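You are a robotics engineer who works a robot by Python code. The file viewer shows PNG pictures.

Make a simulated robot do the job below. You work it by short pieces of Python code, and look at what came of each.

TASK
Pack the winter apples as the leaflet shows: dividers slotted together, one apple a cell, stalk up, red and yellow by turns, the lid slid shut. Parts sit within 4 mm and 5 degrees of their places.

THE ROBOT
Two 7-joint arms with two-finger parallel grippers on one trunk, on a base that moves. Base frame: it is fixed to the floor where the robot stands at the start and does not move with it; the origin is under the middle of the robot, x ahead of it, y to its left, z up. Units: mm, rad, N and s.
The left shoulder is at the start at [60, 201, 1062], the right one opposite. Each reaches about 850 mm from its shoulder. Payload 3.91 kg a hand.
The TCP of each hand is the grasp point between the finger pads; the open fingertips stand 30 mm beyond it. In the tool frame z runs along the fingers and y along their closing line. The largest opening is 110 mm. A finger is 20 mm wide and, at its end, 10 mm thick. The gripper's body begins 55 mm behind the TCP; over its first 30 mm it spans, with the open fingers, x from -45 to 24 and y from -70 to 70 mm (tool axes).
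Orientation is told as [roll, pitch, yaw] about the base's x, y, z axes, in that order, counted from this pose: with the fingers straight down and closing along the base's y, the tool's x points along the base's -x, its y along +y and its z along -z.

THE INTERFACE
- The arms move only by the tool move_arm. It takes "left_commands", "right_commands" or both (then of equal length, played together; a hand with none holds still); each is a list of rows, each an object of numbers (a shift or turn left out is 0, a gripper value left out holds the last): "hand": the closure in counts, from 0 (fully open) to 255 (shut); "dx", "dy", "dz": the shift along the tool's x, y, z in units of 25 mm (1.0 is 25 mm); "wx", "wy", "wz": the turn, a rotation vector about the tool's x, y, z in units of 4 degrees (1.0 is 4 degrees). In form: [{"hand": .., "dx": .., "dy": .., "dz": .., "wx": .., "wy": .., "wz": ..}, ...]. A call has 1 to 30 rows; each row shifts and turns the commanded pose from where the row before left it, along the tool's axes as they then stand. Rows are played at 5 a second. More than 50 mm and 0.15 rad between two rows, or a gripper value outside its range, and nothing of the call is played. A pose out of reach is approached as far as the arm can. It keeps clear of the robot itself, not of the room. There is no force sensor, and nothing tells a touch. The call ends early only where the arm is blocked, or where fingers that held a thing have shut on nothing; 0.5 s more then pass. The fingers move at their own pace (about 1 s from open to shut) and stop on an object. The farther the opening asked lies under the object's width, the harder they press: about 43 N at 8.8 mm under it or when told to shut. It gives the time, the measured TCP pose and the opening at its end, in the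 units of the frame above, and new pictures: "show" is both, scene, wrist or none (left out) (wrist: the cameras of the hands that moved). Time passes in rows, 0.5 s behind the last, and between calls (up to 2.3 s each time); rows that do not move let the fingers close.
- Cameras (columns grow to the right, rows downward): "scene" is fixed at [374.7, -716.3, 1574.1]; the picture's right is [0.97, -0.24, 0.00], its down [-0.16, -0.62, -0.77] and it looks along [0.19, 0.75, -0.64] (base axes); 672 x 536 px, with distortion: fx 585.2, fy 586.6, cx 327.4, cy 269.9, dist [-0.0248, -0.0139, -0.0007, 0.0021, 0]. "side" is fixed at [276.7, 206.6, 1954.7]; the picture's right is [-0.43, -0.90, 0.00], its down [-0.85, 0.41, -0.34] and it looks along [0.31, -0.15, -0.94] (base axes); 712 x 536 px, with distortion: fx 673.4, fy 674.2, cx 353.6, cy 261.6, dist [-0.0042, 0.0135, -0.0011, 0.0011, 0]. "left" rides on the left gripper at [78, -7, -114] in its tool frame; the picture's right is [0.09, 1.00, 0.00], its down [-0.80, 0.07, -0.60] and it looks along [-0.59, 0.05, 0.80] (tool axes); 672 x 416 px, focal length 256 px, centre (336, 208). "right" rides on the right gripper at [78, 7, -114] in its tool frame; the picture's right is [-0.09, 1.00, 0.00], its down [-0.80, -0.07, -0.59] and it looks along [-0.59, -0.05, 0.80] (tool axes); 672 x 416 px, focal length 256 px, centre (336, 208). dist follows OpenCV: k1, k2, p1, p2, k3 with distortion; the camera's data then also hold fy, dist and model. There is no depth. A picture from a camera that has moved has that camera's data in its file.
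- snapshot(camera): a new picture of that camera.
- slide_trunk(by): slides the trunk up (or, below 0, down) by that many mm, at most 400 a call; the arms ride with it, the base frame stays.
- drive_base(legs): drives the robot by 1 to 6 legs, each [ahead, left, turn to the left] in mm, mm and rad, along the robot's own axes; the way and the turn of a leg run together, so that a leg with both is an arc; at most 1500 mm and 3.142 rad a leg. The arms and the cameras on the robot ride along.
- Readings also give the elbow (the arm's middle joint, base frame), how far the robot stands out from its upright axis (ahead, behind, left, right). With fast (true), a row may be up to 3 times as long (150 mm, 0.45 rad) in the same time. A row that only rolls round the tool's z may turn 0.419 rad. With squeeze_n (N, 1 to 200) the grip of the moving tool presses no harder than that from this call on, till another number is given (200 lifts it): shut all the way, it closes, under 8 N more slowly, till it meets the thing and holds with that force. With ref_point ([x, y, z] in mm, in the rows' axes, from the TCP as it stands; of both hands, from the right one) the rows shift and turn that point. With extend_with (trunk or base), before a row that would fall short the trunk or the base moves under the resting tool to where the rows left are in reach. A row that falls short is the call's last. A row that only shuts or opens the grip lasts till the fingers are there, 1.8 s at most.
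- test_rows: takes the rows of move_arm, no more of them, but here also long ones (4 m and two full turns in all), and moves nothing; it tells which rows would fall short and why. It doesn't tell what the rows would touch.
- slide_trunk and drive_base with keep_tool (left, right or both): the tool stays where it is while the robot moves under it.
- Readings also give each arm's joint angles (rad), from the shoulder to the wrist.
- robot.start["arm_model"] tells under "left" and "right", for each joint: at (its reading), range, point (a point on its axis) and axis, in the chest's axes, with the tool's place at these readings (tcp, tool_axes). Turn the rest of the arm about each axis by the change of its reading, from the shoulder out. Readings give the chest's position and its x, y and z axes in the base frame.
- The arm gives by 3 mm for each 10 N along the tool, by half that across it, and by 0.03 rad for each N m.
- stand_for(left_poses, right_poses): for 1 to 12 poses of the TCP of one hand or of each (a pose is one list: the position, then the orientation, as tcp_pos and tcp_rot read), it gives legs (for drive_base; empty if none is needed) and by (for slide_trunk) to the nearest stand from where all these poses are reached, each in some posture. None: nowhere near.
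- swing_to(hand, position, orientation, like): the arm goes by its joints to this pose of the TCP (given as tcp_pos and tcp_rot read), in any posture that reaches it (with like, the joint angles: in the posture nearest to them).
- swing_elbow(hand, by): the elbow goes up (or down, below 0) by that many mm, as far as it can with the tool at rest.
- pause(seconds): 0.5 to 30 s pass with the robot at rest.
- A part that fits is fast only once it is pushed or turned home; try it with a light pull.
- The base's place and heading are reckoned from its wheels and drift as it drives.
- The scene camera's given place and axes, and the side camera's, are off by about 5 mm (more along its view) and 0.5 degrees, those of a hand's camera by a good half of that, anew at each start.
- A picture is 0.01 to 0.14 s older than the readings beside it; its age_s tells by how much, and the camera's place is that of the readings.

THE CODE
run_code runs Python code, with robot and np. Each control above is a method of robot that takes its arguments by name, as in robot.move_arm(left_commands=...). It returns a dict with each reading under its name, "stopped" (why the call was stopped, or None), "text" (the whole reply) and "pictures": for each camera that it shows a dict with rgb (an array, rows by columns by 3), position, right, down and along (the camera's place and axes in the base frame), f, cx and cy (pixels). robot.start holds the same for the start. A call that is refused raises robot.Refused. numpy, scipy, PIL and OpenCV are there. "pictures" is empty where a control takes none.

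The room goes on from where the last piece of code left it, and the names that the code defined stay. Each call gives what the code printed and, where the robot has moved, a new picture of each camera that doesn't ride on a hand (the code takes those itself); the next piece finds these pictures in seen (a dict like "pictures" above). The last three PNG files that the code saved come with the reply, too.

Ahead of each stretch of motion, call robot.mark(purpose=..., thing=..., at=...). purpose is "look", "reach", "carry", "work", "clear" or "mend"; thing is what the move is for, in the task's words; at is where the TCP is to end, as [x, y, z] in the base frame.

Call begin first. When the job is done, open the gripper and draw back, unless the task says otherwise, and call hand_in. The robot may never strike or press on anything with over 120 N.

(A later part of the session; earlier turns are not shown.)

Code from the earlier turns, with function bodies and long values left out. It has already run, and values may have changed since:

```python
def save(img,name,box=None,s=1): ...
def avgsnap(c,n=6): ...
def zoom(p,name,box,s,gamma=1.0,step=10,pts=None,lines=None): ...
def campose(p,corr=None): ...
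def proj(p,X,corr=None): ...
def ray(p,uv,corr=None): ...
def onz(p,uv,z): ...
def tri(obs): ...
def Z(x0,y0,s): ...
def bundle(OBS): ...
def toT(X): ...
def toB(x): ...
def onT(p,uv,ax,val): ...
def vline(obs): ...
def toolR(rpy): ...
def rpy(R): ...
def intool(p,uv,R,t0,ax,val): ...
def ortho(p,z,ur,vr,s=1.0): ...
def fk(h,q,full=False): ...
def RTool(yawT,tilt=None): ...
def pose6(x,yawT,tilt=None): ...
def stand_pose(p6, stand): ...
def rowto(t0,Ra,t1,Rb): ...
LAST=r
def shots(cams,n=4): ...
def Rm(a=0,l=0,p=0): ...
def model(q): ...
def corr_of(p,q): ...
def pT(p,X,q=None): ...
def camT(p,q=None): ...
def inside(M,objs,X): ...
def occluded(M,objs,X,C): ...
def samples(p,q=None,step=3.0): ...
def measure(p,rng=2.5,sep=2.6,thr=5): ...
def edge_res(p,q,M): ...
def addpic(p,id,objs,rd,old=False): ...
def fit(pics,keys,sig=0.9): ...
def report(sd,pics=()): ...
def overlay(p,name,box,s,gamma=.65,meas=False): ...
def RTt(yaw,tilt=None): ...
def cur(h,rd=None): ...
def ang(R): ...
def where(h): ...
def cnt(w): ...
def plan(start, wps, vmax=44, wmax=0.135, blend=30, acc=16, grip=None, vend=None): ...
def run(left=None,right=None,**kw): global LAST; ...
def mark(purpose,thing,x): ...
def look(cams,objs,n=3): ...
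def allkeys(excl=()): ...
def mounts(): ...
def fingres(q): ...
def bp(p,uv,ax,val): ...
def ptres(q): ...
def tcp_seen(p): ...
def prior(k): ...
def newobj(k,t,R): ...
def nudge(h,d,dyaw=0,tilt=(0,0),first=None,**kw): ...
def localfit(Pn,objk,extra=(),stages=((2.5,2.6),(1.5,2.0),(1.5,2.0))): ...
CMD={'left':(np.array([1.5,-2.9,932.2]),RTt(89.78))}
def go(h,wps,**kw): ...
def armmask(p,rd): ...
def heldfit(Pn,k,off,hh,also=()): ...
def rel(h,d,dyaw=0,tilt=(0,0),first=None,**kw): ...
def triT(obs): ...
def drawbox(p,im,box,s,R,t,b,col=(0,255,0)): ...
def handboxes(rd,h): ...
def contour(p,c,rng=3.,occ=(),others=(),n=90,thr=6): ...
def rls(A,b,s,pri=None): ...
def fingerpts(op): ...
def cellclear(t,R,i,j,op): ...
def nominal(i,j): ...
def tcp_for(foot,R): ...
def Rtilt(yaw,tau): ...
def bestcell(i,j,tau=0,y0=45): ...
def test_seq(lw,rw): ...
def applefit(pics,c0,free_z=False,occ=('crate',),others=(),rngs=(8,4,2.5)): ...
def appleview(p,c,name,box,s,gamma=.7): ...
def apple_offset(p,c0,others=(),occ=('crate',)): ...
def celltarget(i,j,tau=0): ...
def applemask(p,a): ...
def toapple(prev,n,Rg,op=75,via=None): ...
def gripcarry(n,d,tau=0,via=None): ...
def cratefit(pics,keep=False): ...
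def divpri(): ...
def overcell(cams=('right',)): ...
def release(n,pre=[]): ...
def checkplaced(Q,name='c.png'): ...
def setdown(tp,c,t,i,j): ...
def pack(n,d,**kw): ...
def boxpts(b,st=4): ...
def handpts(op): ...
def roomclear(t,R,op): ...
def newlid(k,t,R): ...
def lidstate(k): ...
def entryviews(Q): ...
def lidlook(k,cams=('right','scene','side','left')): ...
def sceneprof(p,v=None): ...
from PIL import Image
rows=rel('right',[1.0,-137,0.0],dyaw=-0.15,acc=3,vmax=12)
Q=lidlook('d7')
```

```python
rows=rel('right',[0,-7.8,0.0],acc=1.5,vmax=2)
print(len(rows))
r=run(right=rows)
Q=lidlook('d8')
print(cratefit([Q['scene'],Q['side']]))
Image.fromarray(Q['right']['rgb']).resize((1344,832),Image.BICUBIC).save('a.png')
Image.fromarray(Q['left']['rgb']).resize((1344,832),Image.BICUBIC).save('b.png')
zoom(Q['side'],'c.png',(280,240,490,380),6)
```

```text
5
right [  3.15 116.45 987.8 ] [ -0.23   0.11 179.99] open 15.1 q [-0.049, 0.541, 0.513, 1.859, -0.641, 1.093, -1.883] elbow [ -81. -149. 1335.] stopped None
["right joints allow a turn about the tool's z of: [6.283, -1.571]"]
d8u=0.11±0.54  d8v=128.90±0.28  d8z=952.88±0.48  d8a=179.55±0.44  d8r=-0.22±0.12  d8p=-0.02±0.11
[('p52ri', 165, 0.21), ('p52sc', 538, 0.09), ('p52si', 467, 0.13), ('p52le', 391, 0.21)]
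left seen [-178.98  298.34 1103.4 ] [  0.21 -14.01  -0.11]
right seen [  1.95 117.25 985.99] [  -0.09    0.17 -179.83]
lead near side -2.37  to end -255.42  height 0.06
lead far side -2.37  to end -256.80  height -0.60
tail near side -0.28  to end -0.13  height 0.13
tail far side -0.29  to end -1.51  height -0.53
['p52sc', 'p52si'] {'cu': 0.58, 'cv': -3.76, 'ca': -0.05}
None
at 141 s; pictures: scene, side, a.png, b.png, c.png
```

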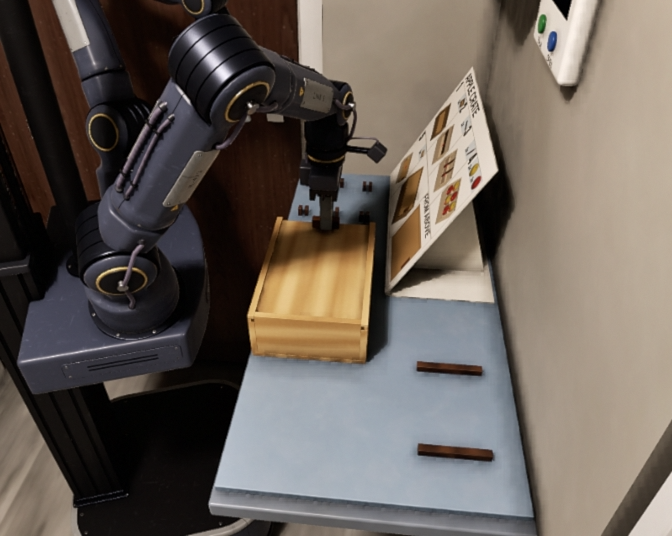

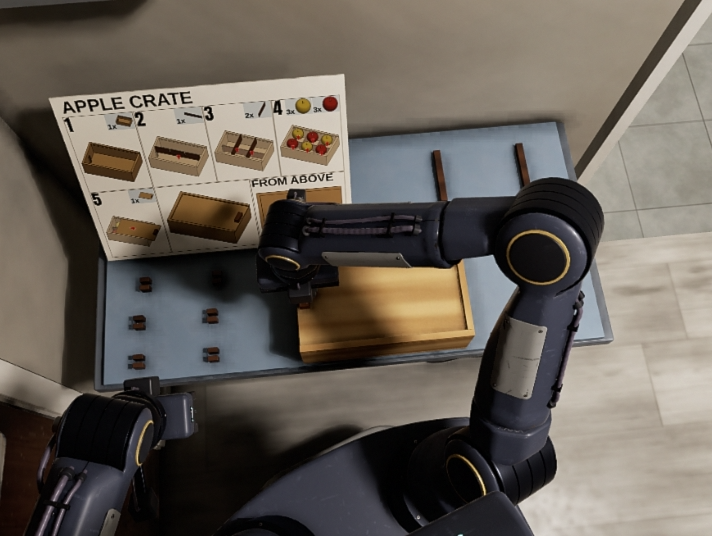

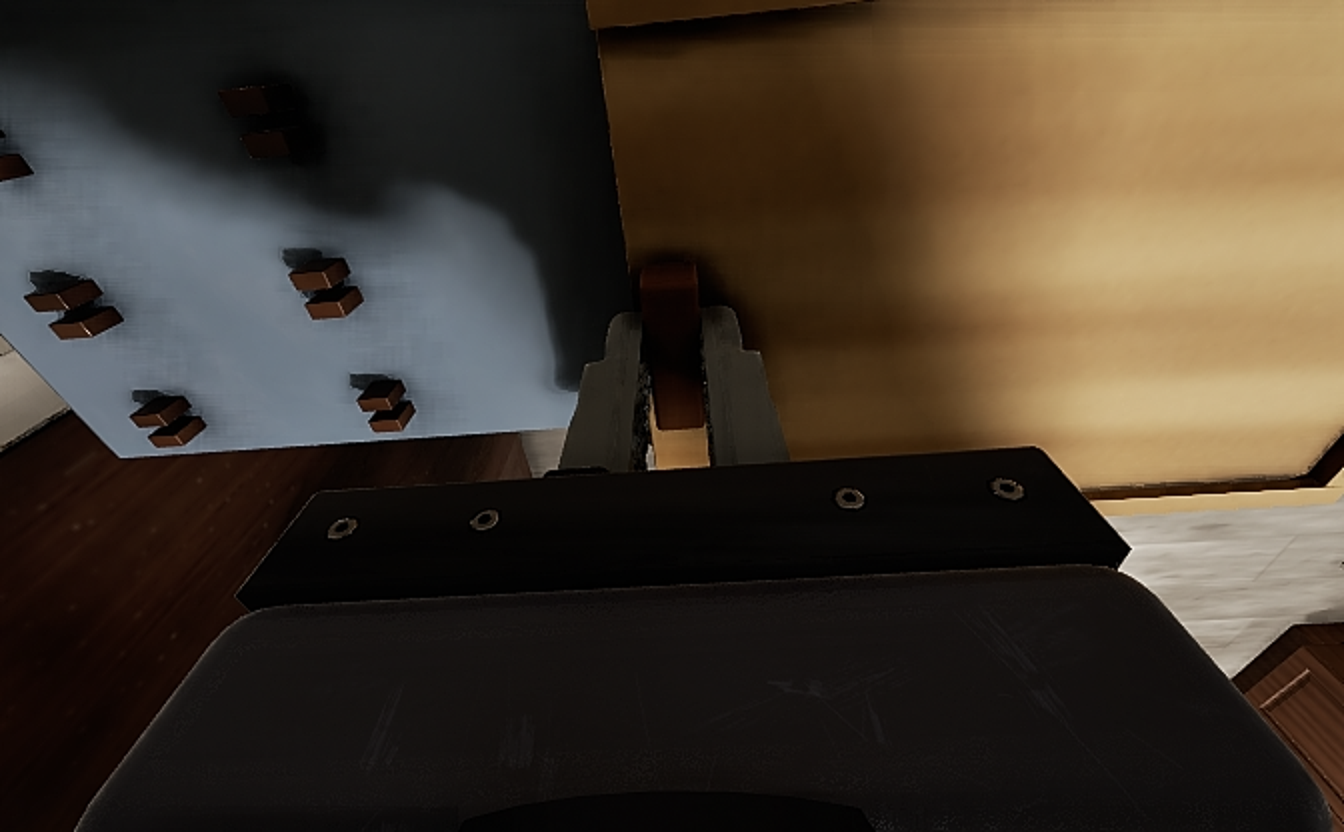

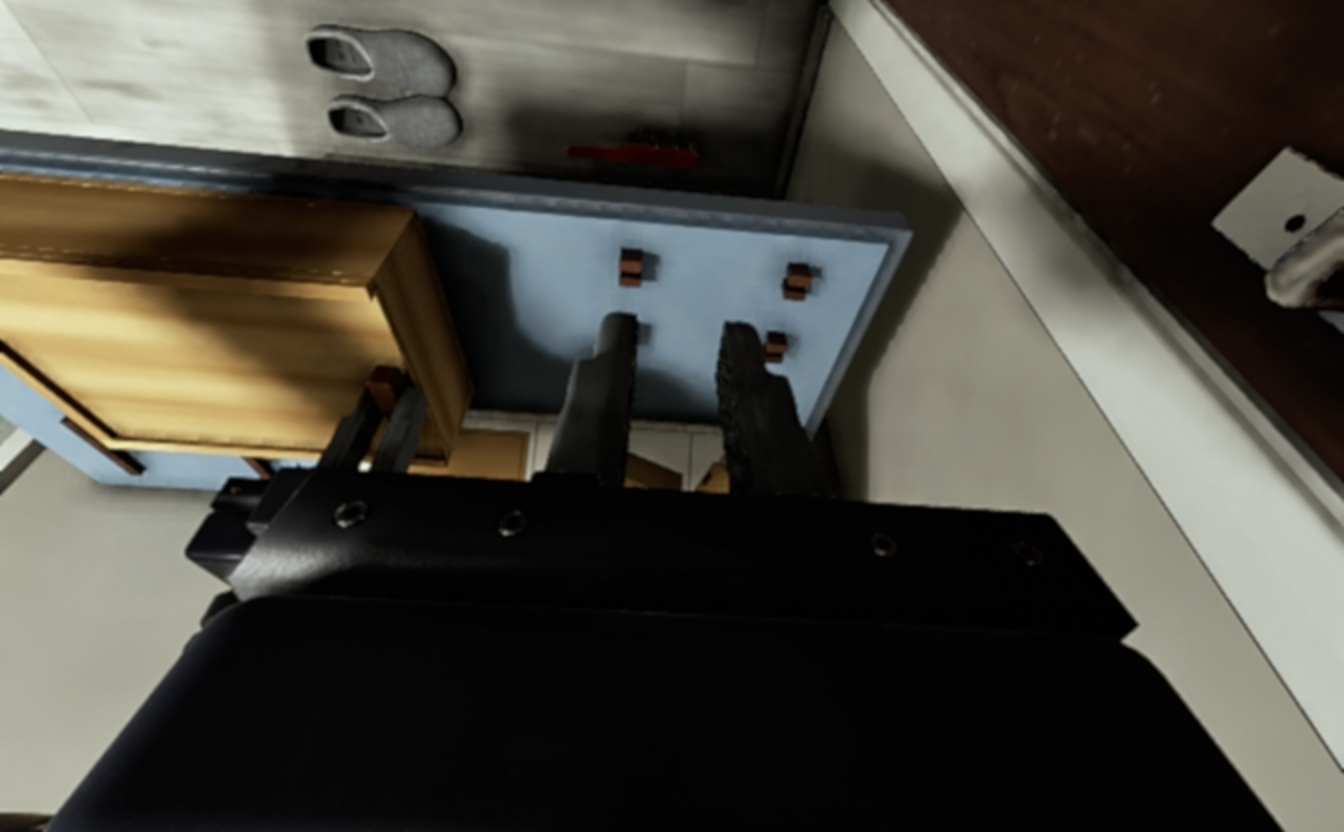

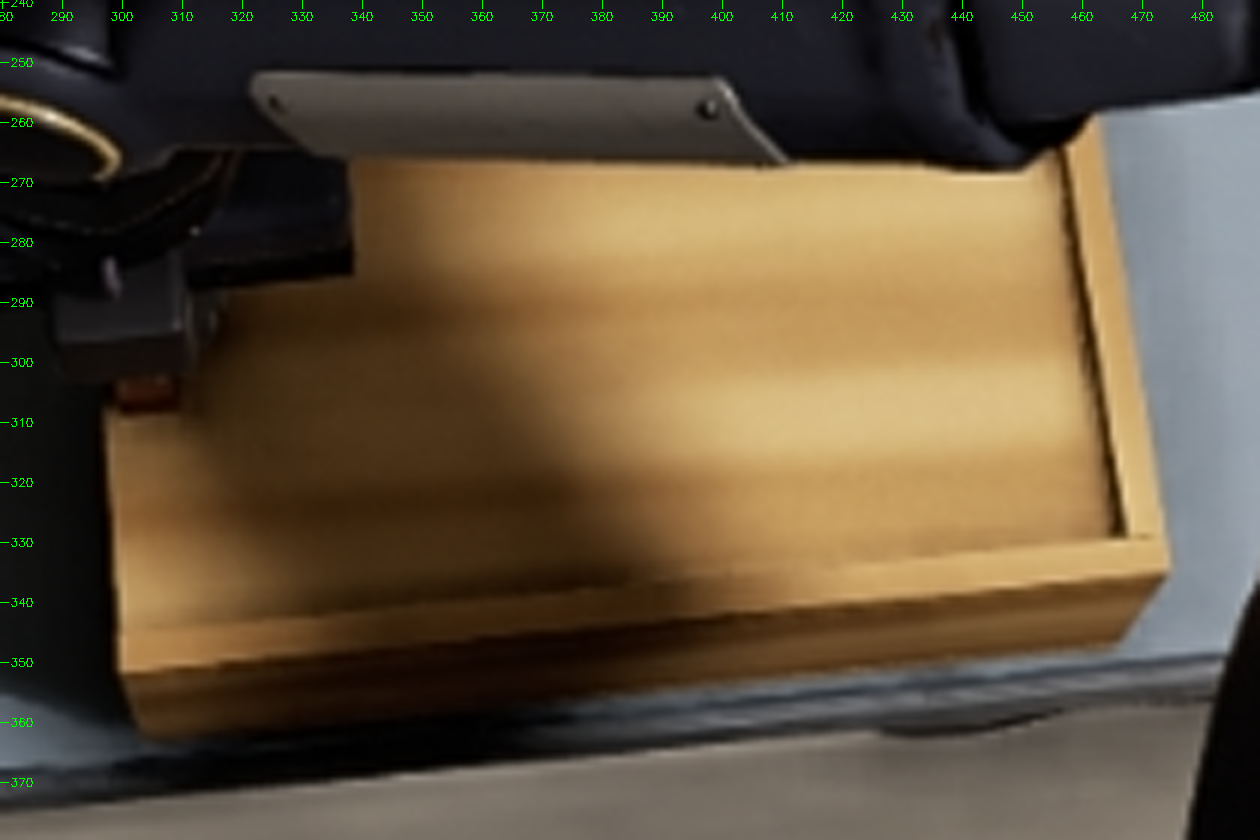

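```python
overlay(Q['right'],'a.png',(622,200,672,260),14)
zoom(Q['right'],'b.png',(622,200,672,260),14,0.55)
zoom(Q['left'],'c.png',(0,150,90,240),11,0.6)
print(Q['side']['position'], toT(np.array(Q['side']['position'])) if True else None)
print(LAST['text'] if isinstance(LAST,dict) and 'text' in LAST else type(LAST))
```

```text
[ 276.7  206.6 1954.7] [-312.56   75.12 1954.7 ]
clock: 141.1
left_tcp_pos: [477.8, 369.8, 1104.7]
left_tcp_rot: [0.003, -0.242, -0.355]
left_opening: 24.2
left_joint angles: [-0.599, -0.22, -0.061, 2.157, -0.393, 1.166, 0.297]
left_elbow: [182.9, 564.1, 1357.1]
right_tcp_pos: [587.2, 136.1, 987.8]
right_tcp_rot: [0.004, -0.002, 2.788]
right_opening: 15.1
right_joint angles: [-0.049, 0.541, 0.513, 1.859, -0.641, 1.093, -1.883]
right_elbow: [416.2, -83.7, 1334.6]
right joints allow a turn about the tool's z of: [6.283, -1.571]
trunk travel left (down, up): [-506.0, 84.0]
robot x, y, heading: [180.9, 214.2, 0.002]
stands out: [503.0, 287.0, 429.0, 366.0]
chest position: [183.4, 213.1, 1060.8]
chest axes: [[1.0, -0.0021, -0.0013], [0.0021, 1.0, -0.0007], [0.0013, 0.0007, 1.0]]
at 141 s; pictures: a.png, b.png, c.png
```

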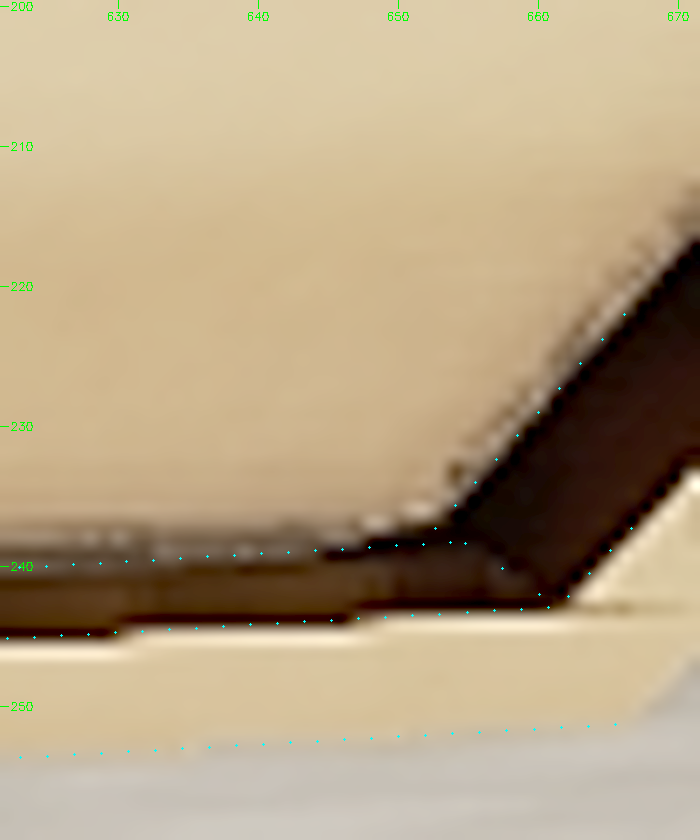

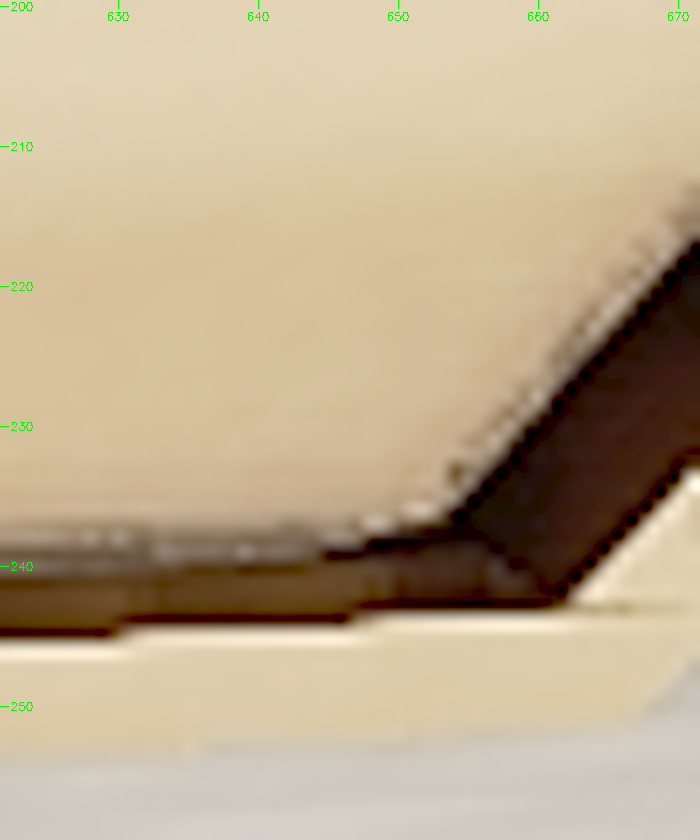

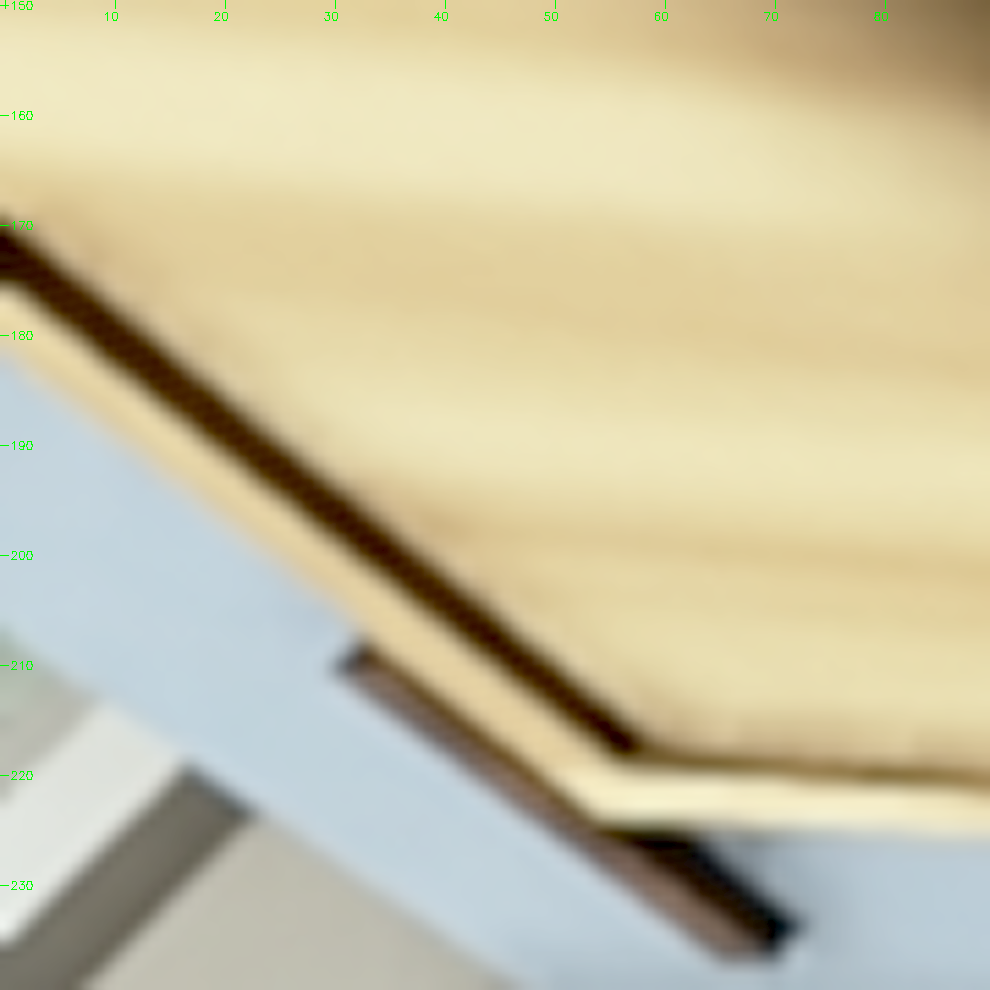

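```python
p0,R0=CMD['right']
tgt=np.array([-110.,60.,1120.])
mark('clear','lid',tgt)
print(roomclear(tgt,R0,45), roomclear(p0+[0,0,60],R0,45))
r=run(right=[{'hand':cnt(45)}])
print(r['right_opening'])
if r['right_opening']>30:
    rows=go('right',[(p0+np.array([0,0,75.]),R0),(tgt,R0)],blend=30)
    print(len(rows))
    r=run(right=rows)
```

```text
(np.float64(320.2), np.float64(275.7)) (np.float64(205.8), np.float64(139.7))
right [  4.43 115.85 986.7 ] [  0.44   0.17 179.99] open 45.3 q [-0.047, 0.541, 0.513, 1.859, -0.639, 1.094, -1.887] elbow [ -81. -149. 1335.] stopped None
["right joints allow a turn about the tool's z of: [6.283, -1.571]"]
45.3
8
right [-109.63   59.28 1122.5 ] [  0.44   0.11 179.99] open 45.3 q [-0.07, 0.03, 0.672, 1.965, -0.278, 1.407, -1.967] elbow [-228. -224. 1382.] stopped None
["right joints allow a turn about the tool's z of: [4.887, -1.047]"]
at 145 s; pictures: scene, side
```

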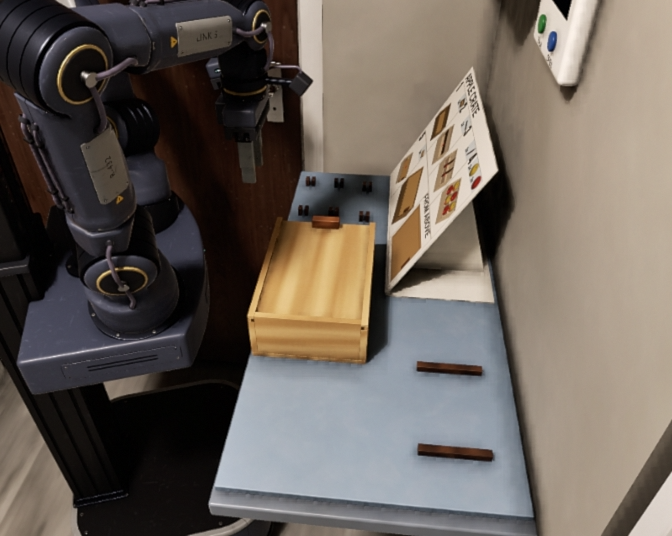

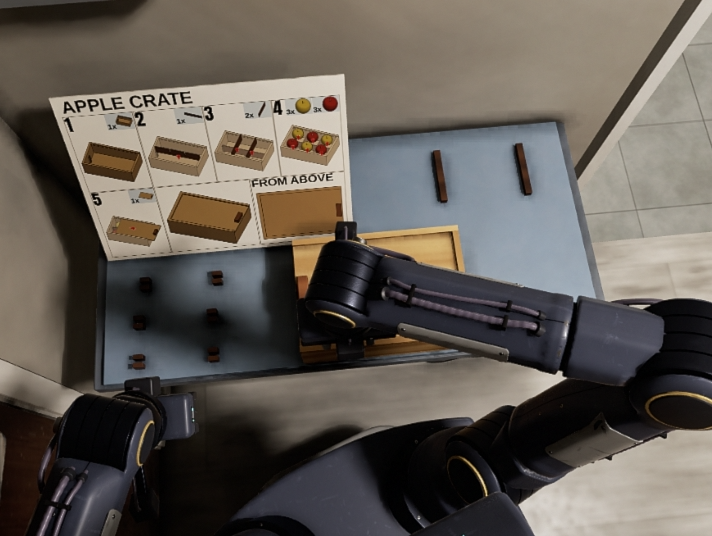

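```python
Q8=Q
S={c:robot.snapshot(camera=c)['pictures'][c] for c in ['left','right','scene','side']}
Image.fromarray(S['right']['rgb']).resize((1344,832),Image.BICUBIC).save('a.png')
def pair(a,b,box,s,g=0.65):
    ims=[]
    for p in (a,b):
        im=(255*(np.asarray(p['rgb']).astype(float)/255)**g).astype(np.uint8)
        ims.append(np.array(Image.fromarray(im).crop(box).resize(((box[2]-box[0])*s,(box[3]-box[1])*s),Image.BICUBIC)))
    return ims
Image.fromarray(np.vstack(pair(Q8['left'],S['left'],(0,125,250,240),5))).save('b.png')
Image.fromarray(np.vstack(pair(Q8['side'],S['side'],(250,170,480,290),5,0.9))).save('c.png')
```

```text
at 145 s; pictures: a.png, b.png, c.png
```

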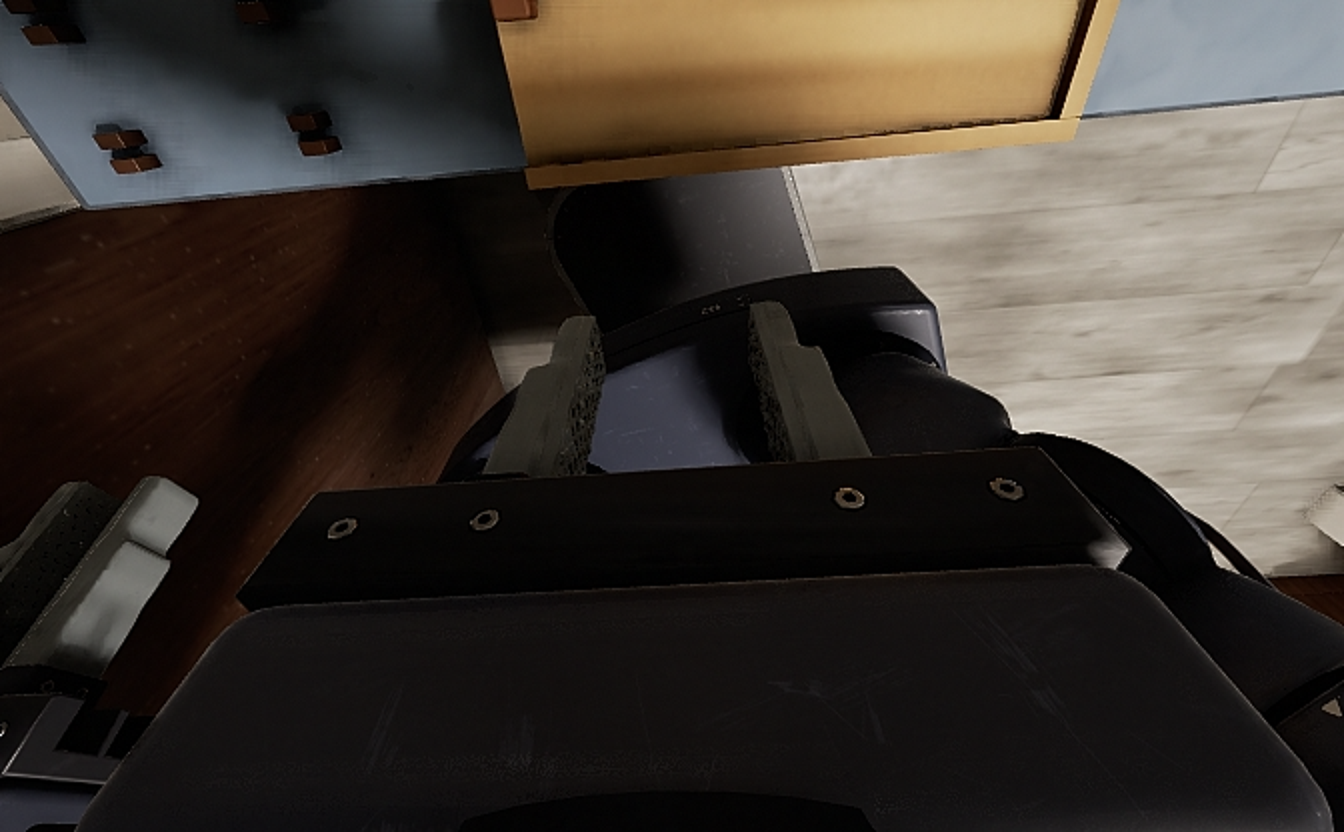

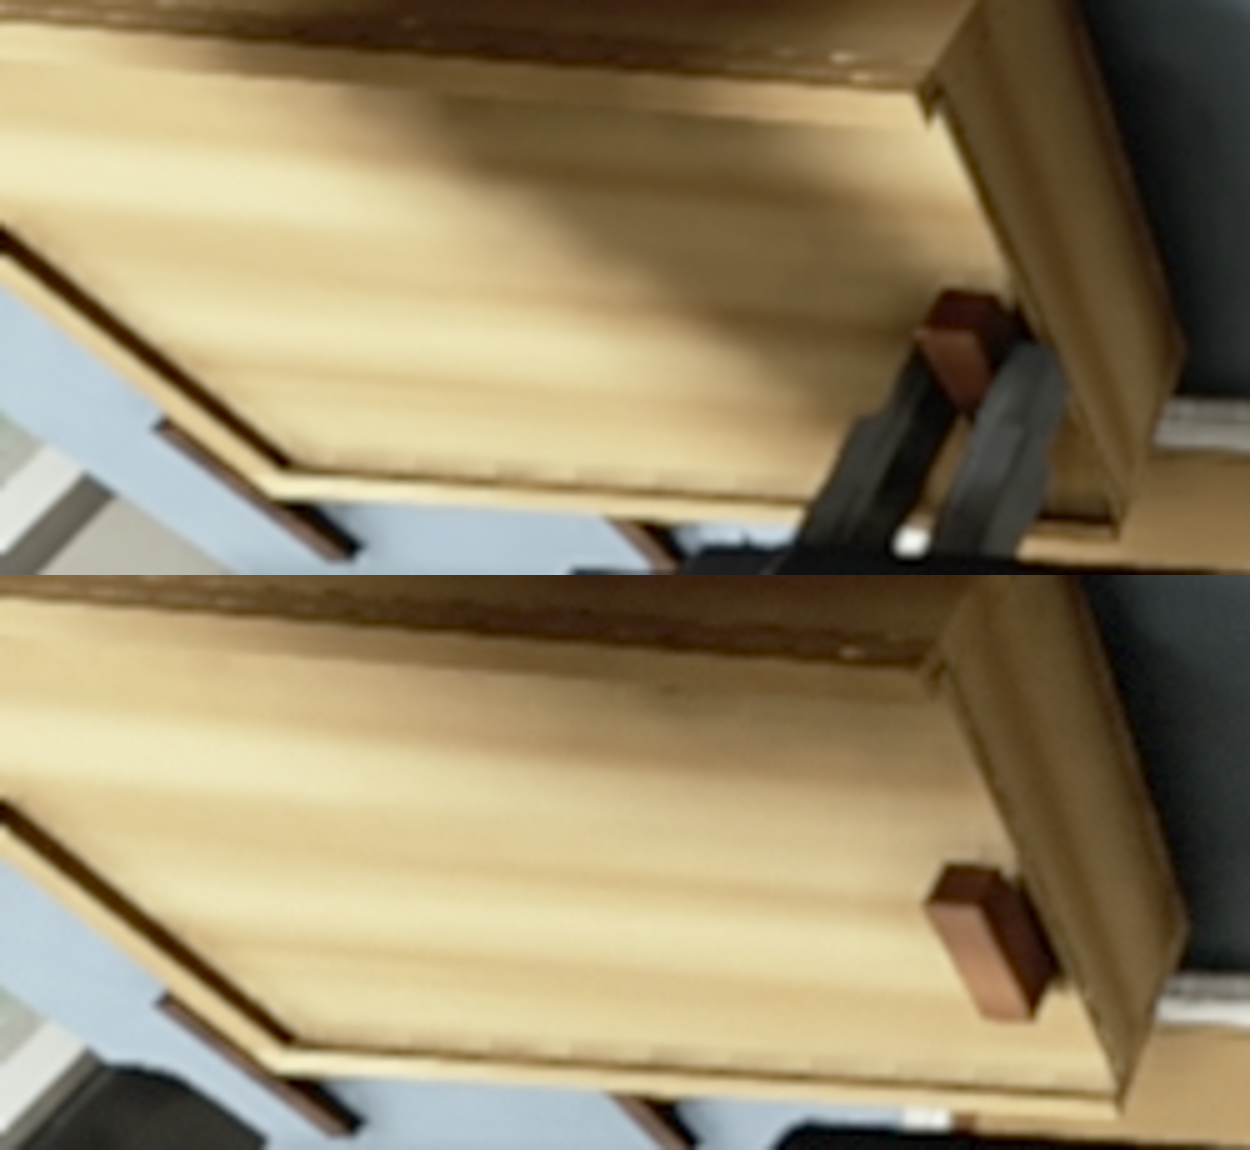

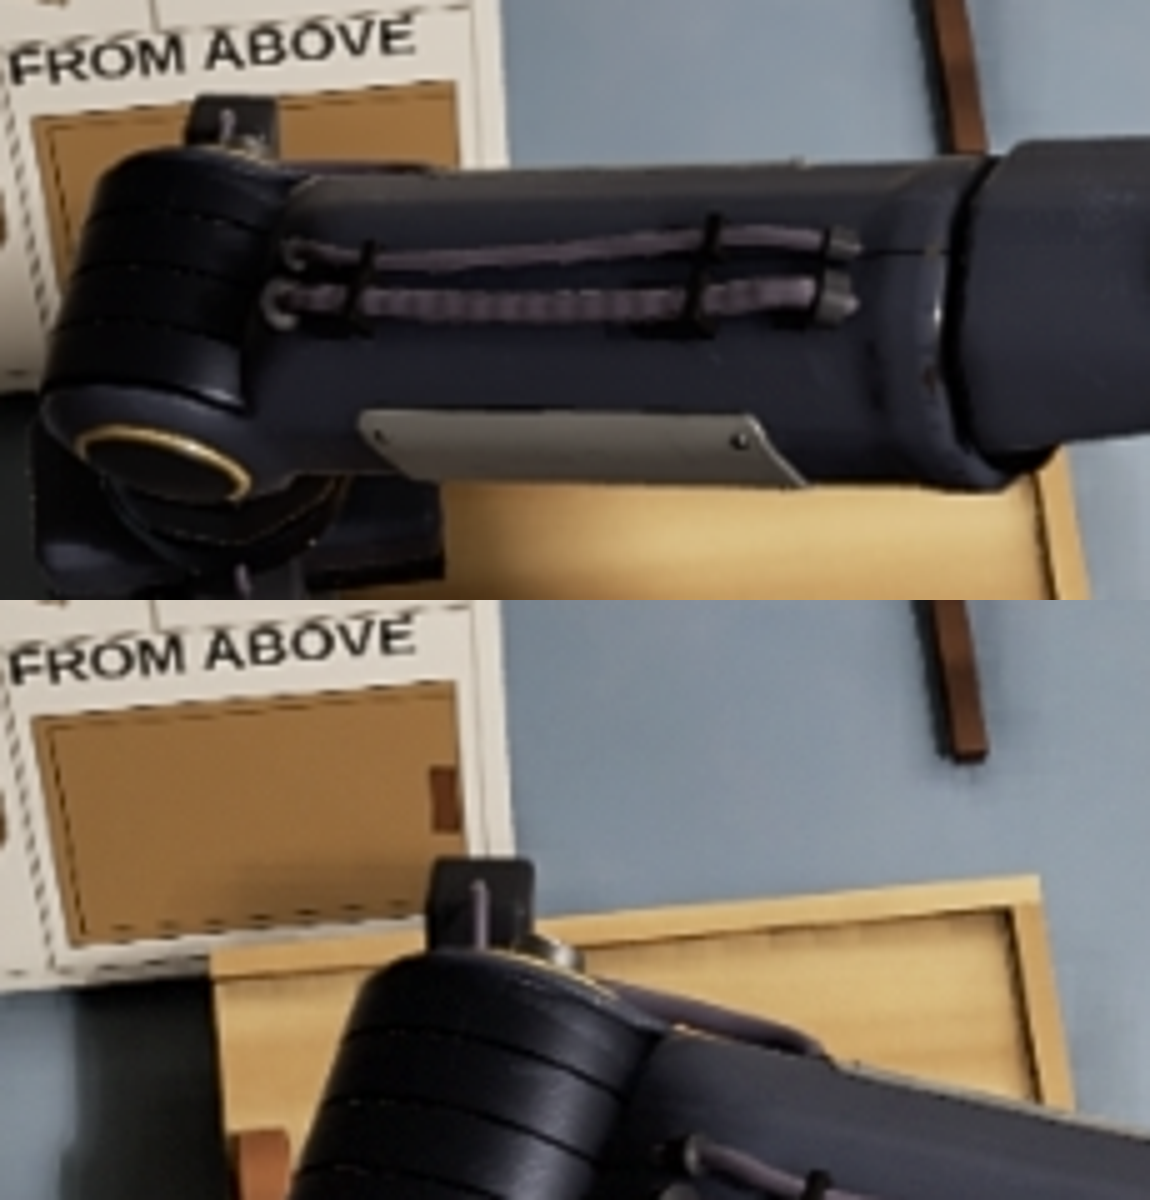

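Request:
hand_in()

```text
Handed in.
```

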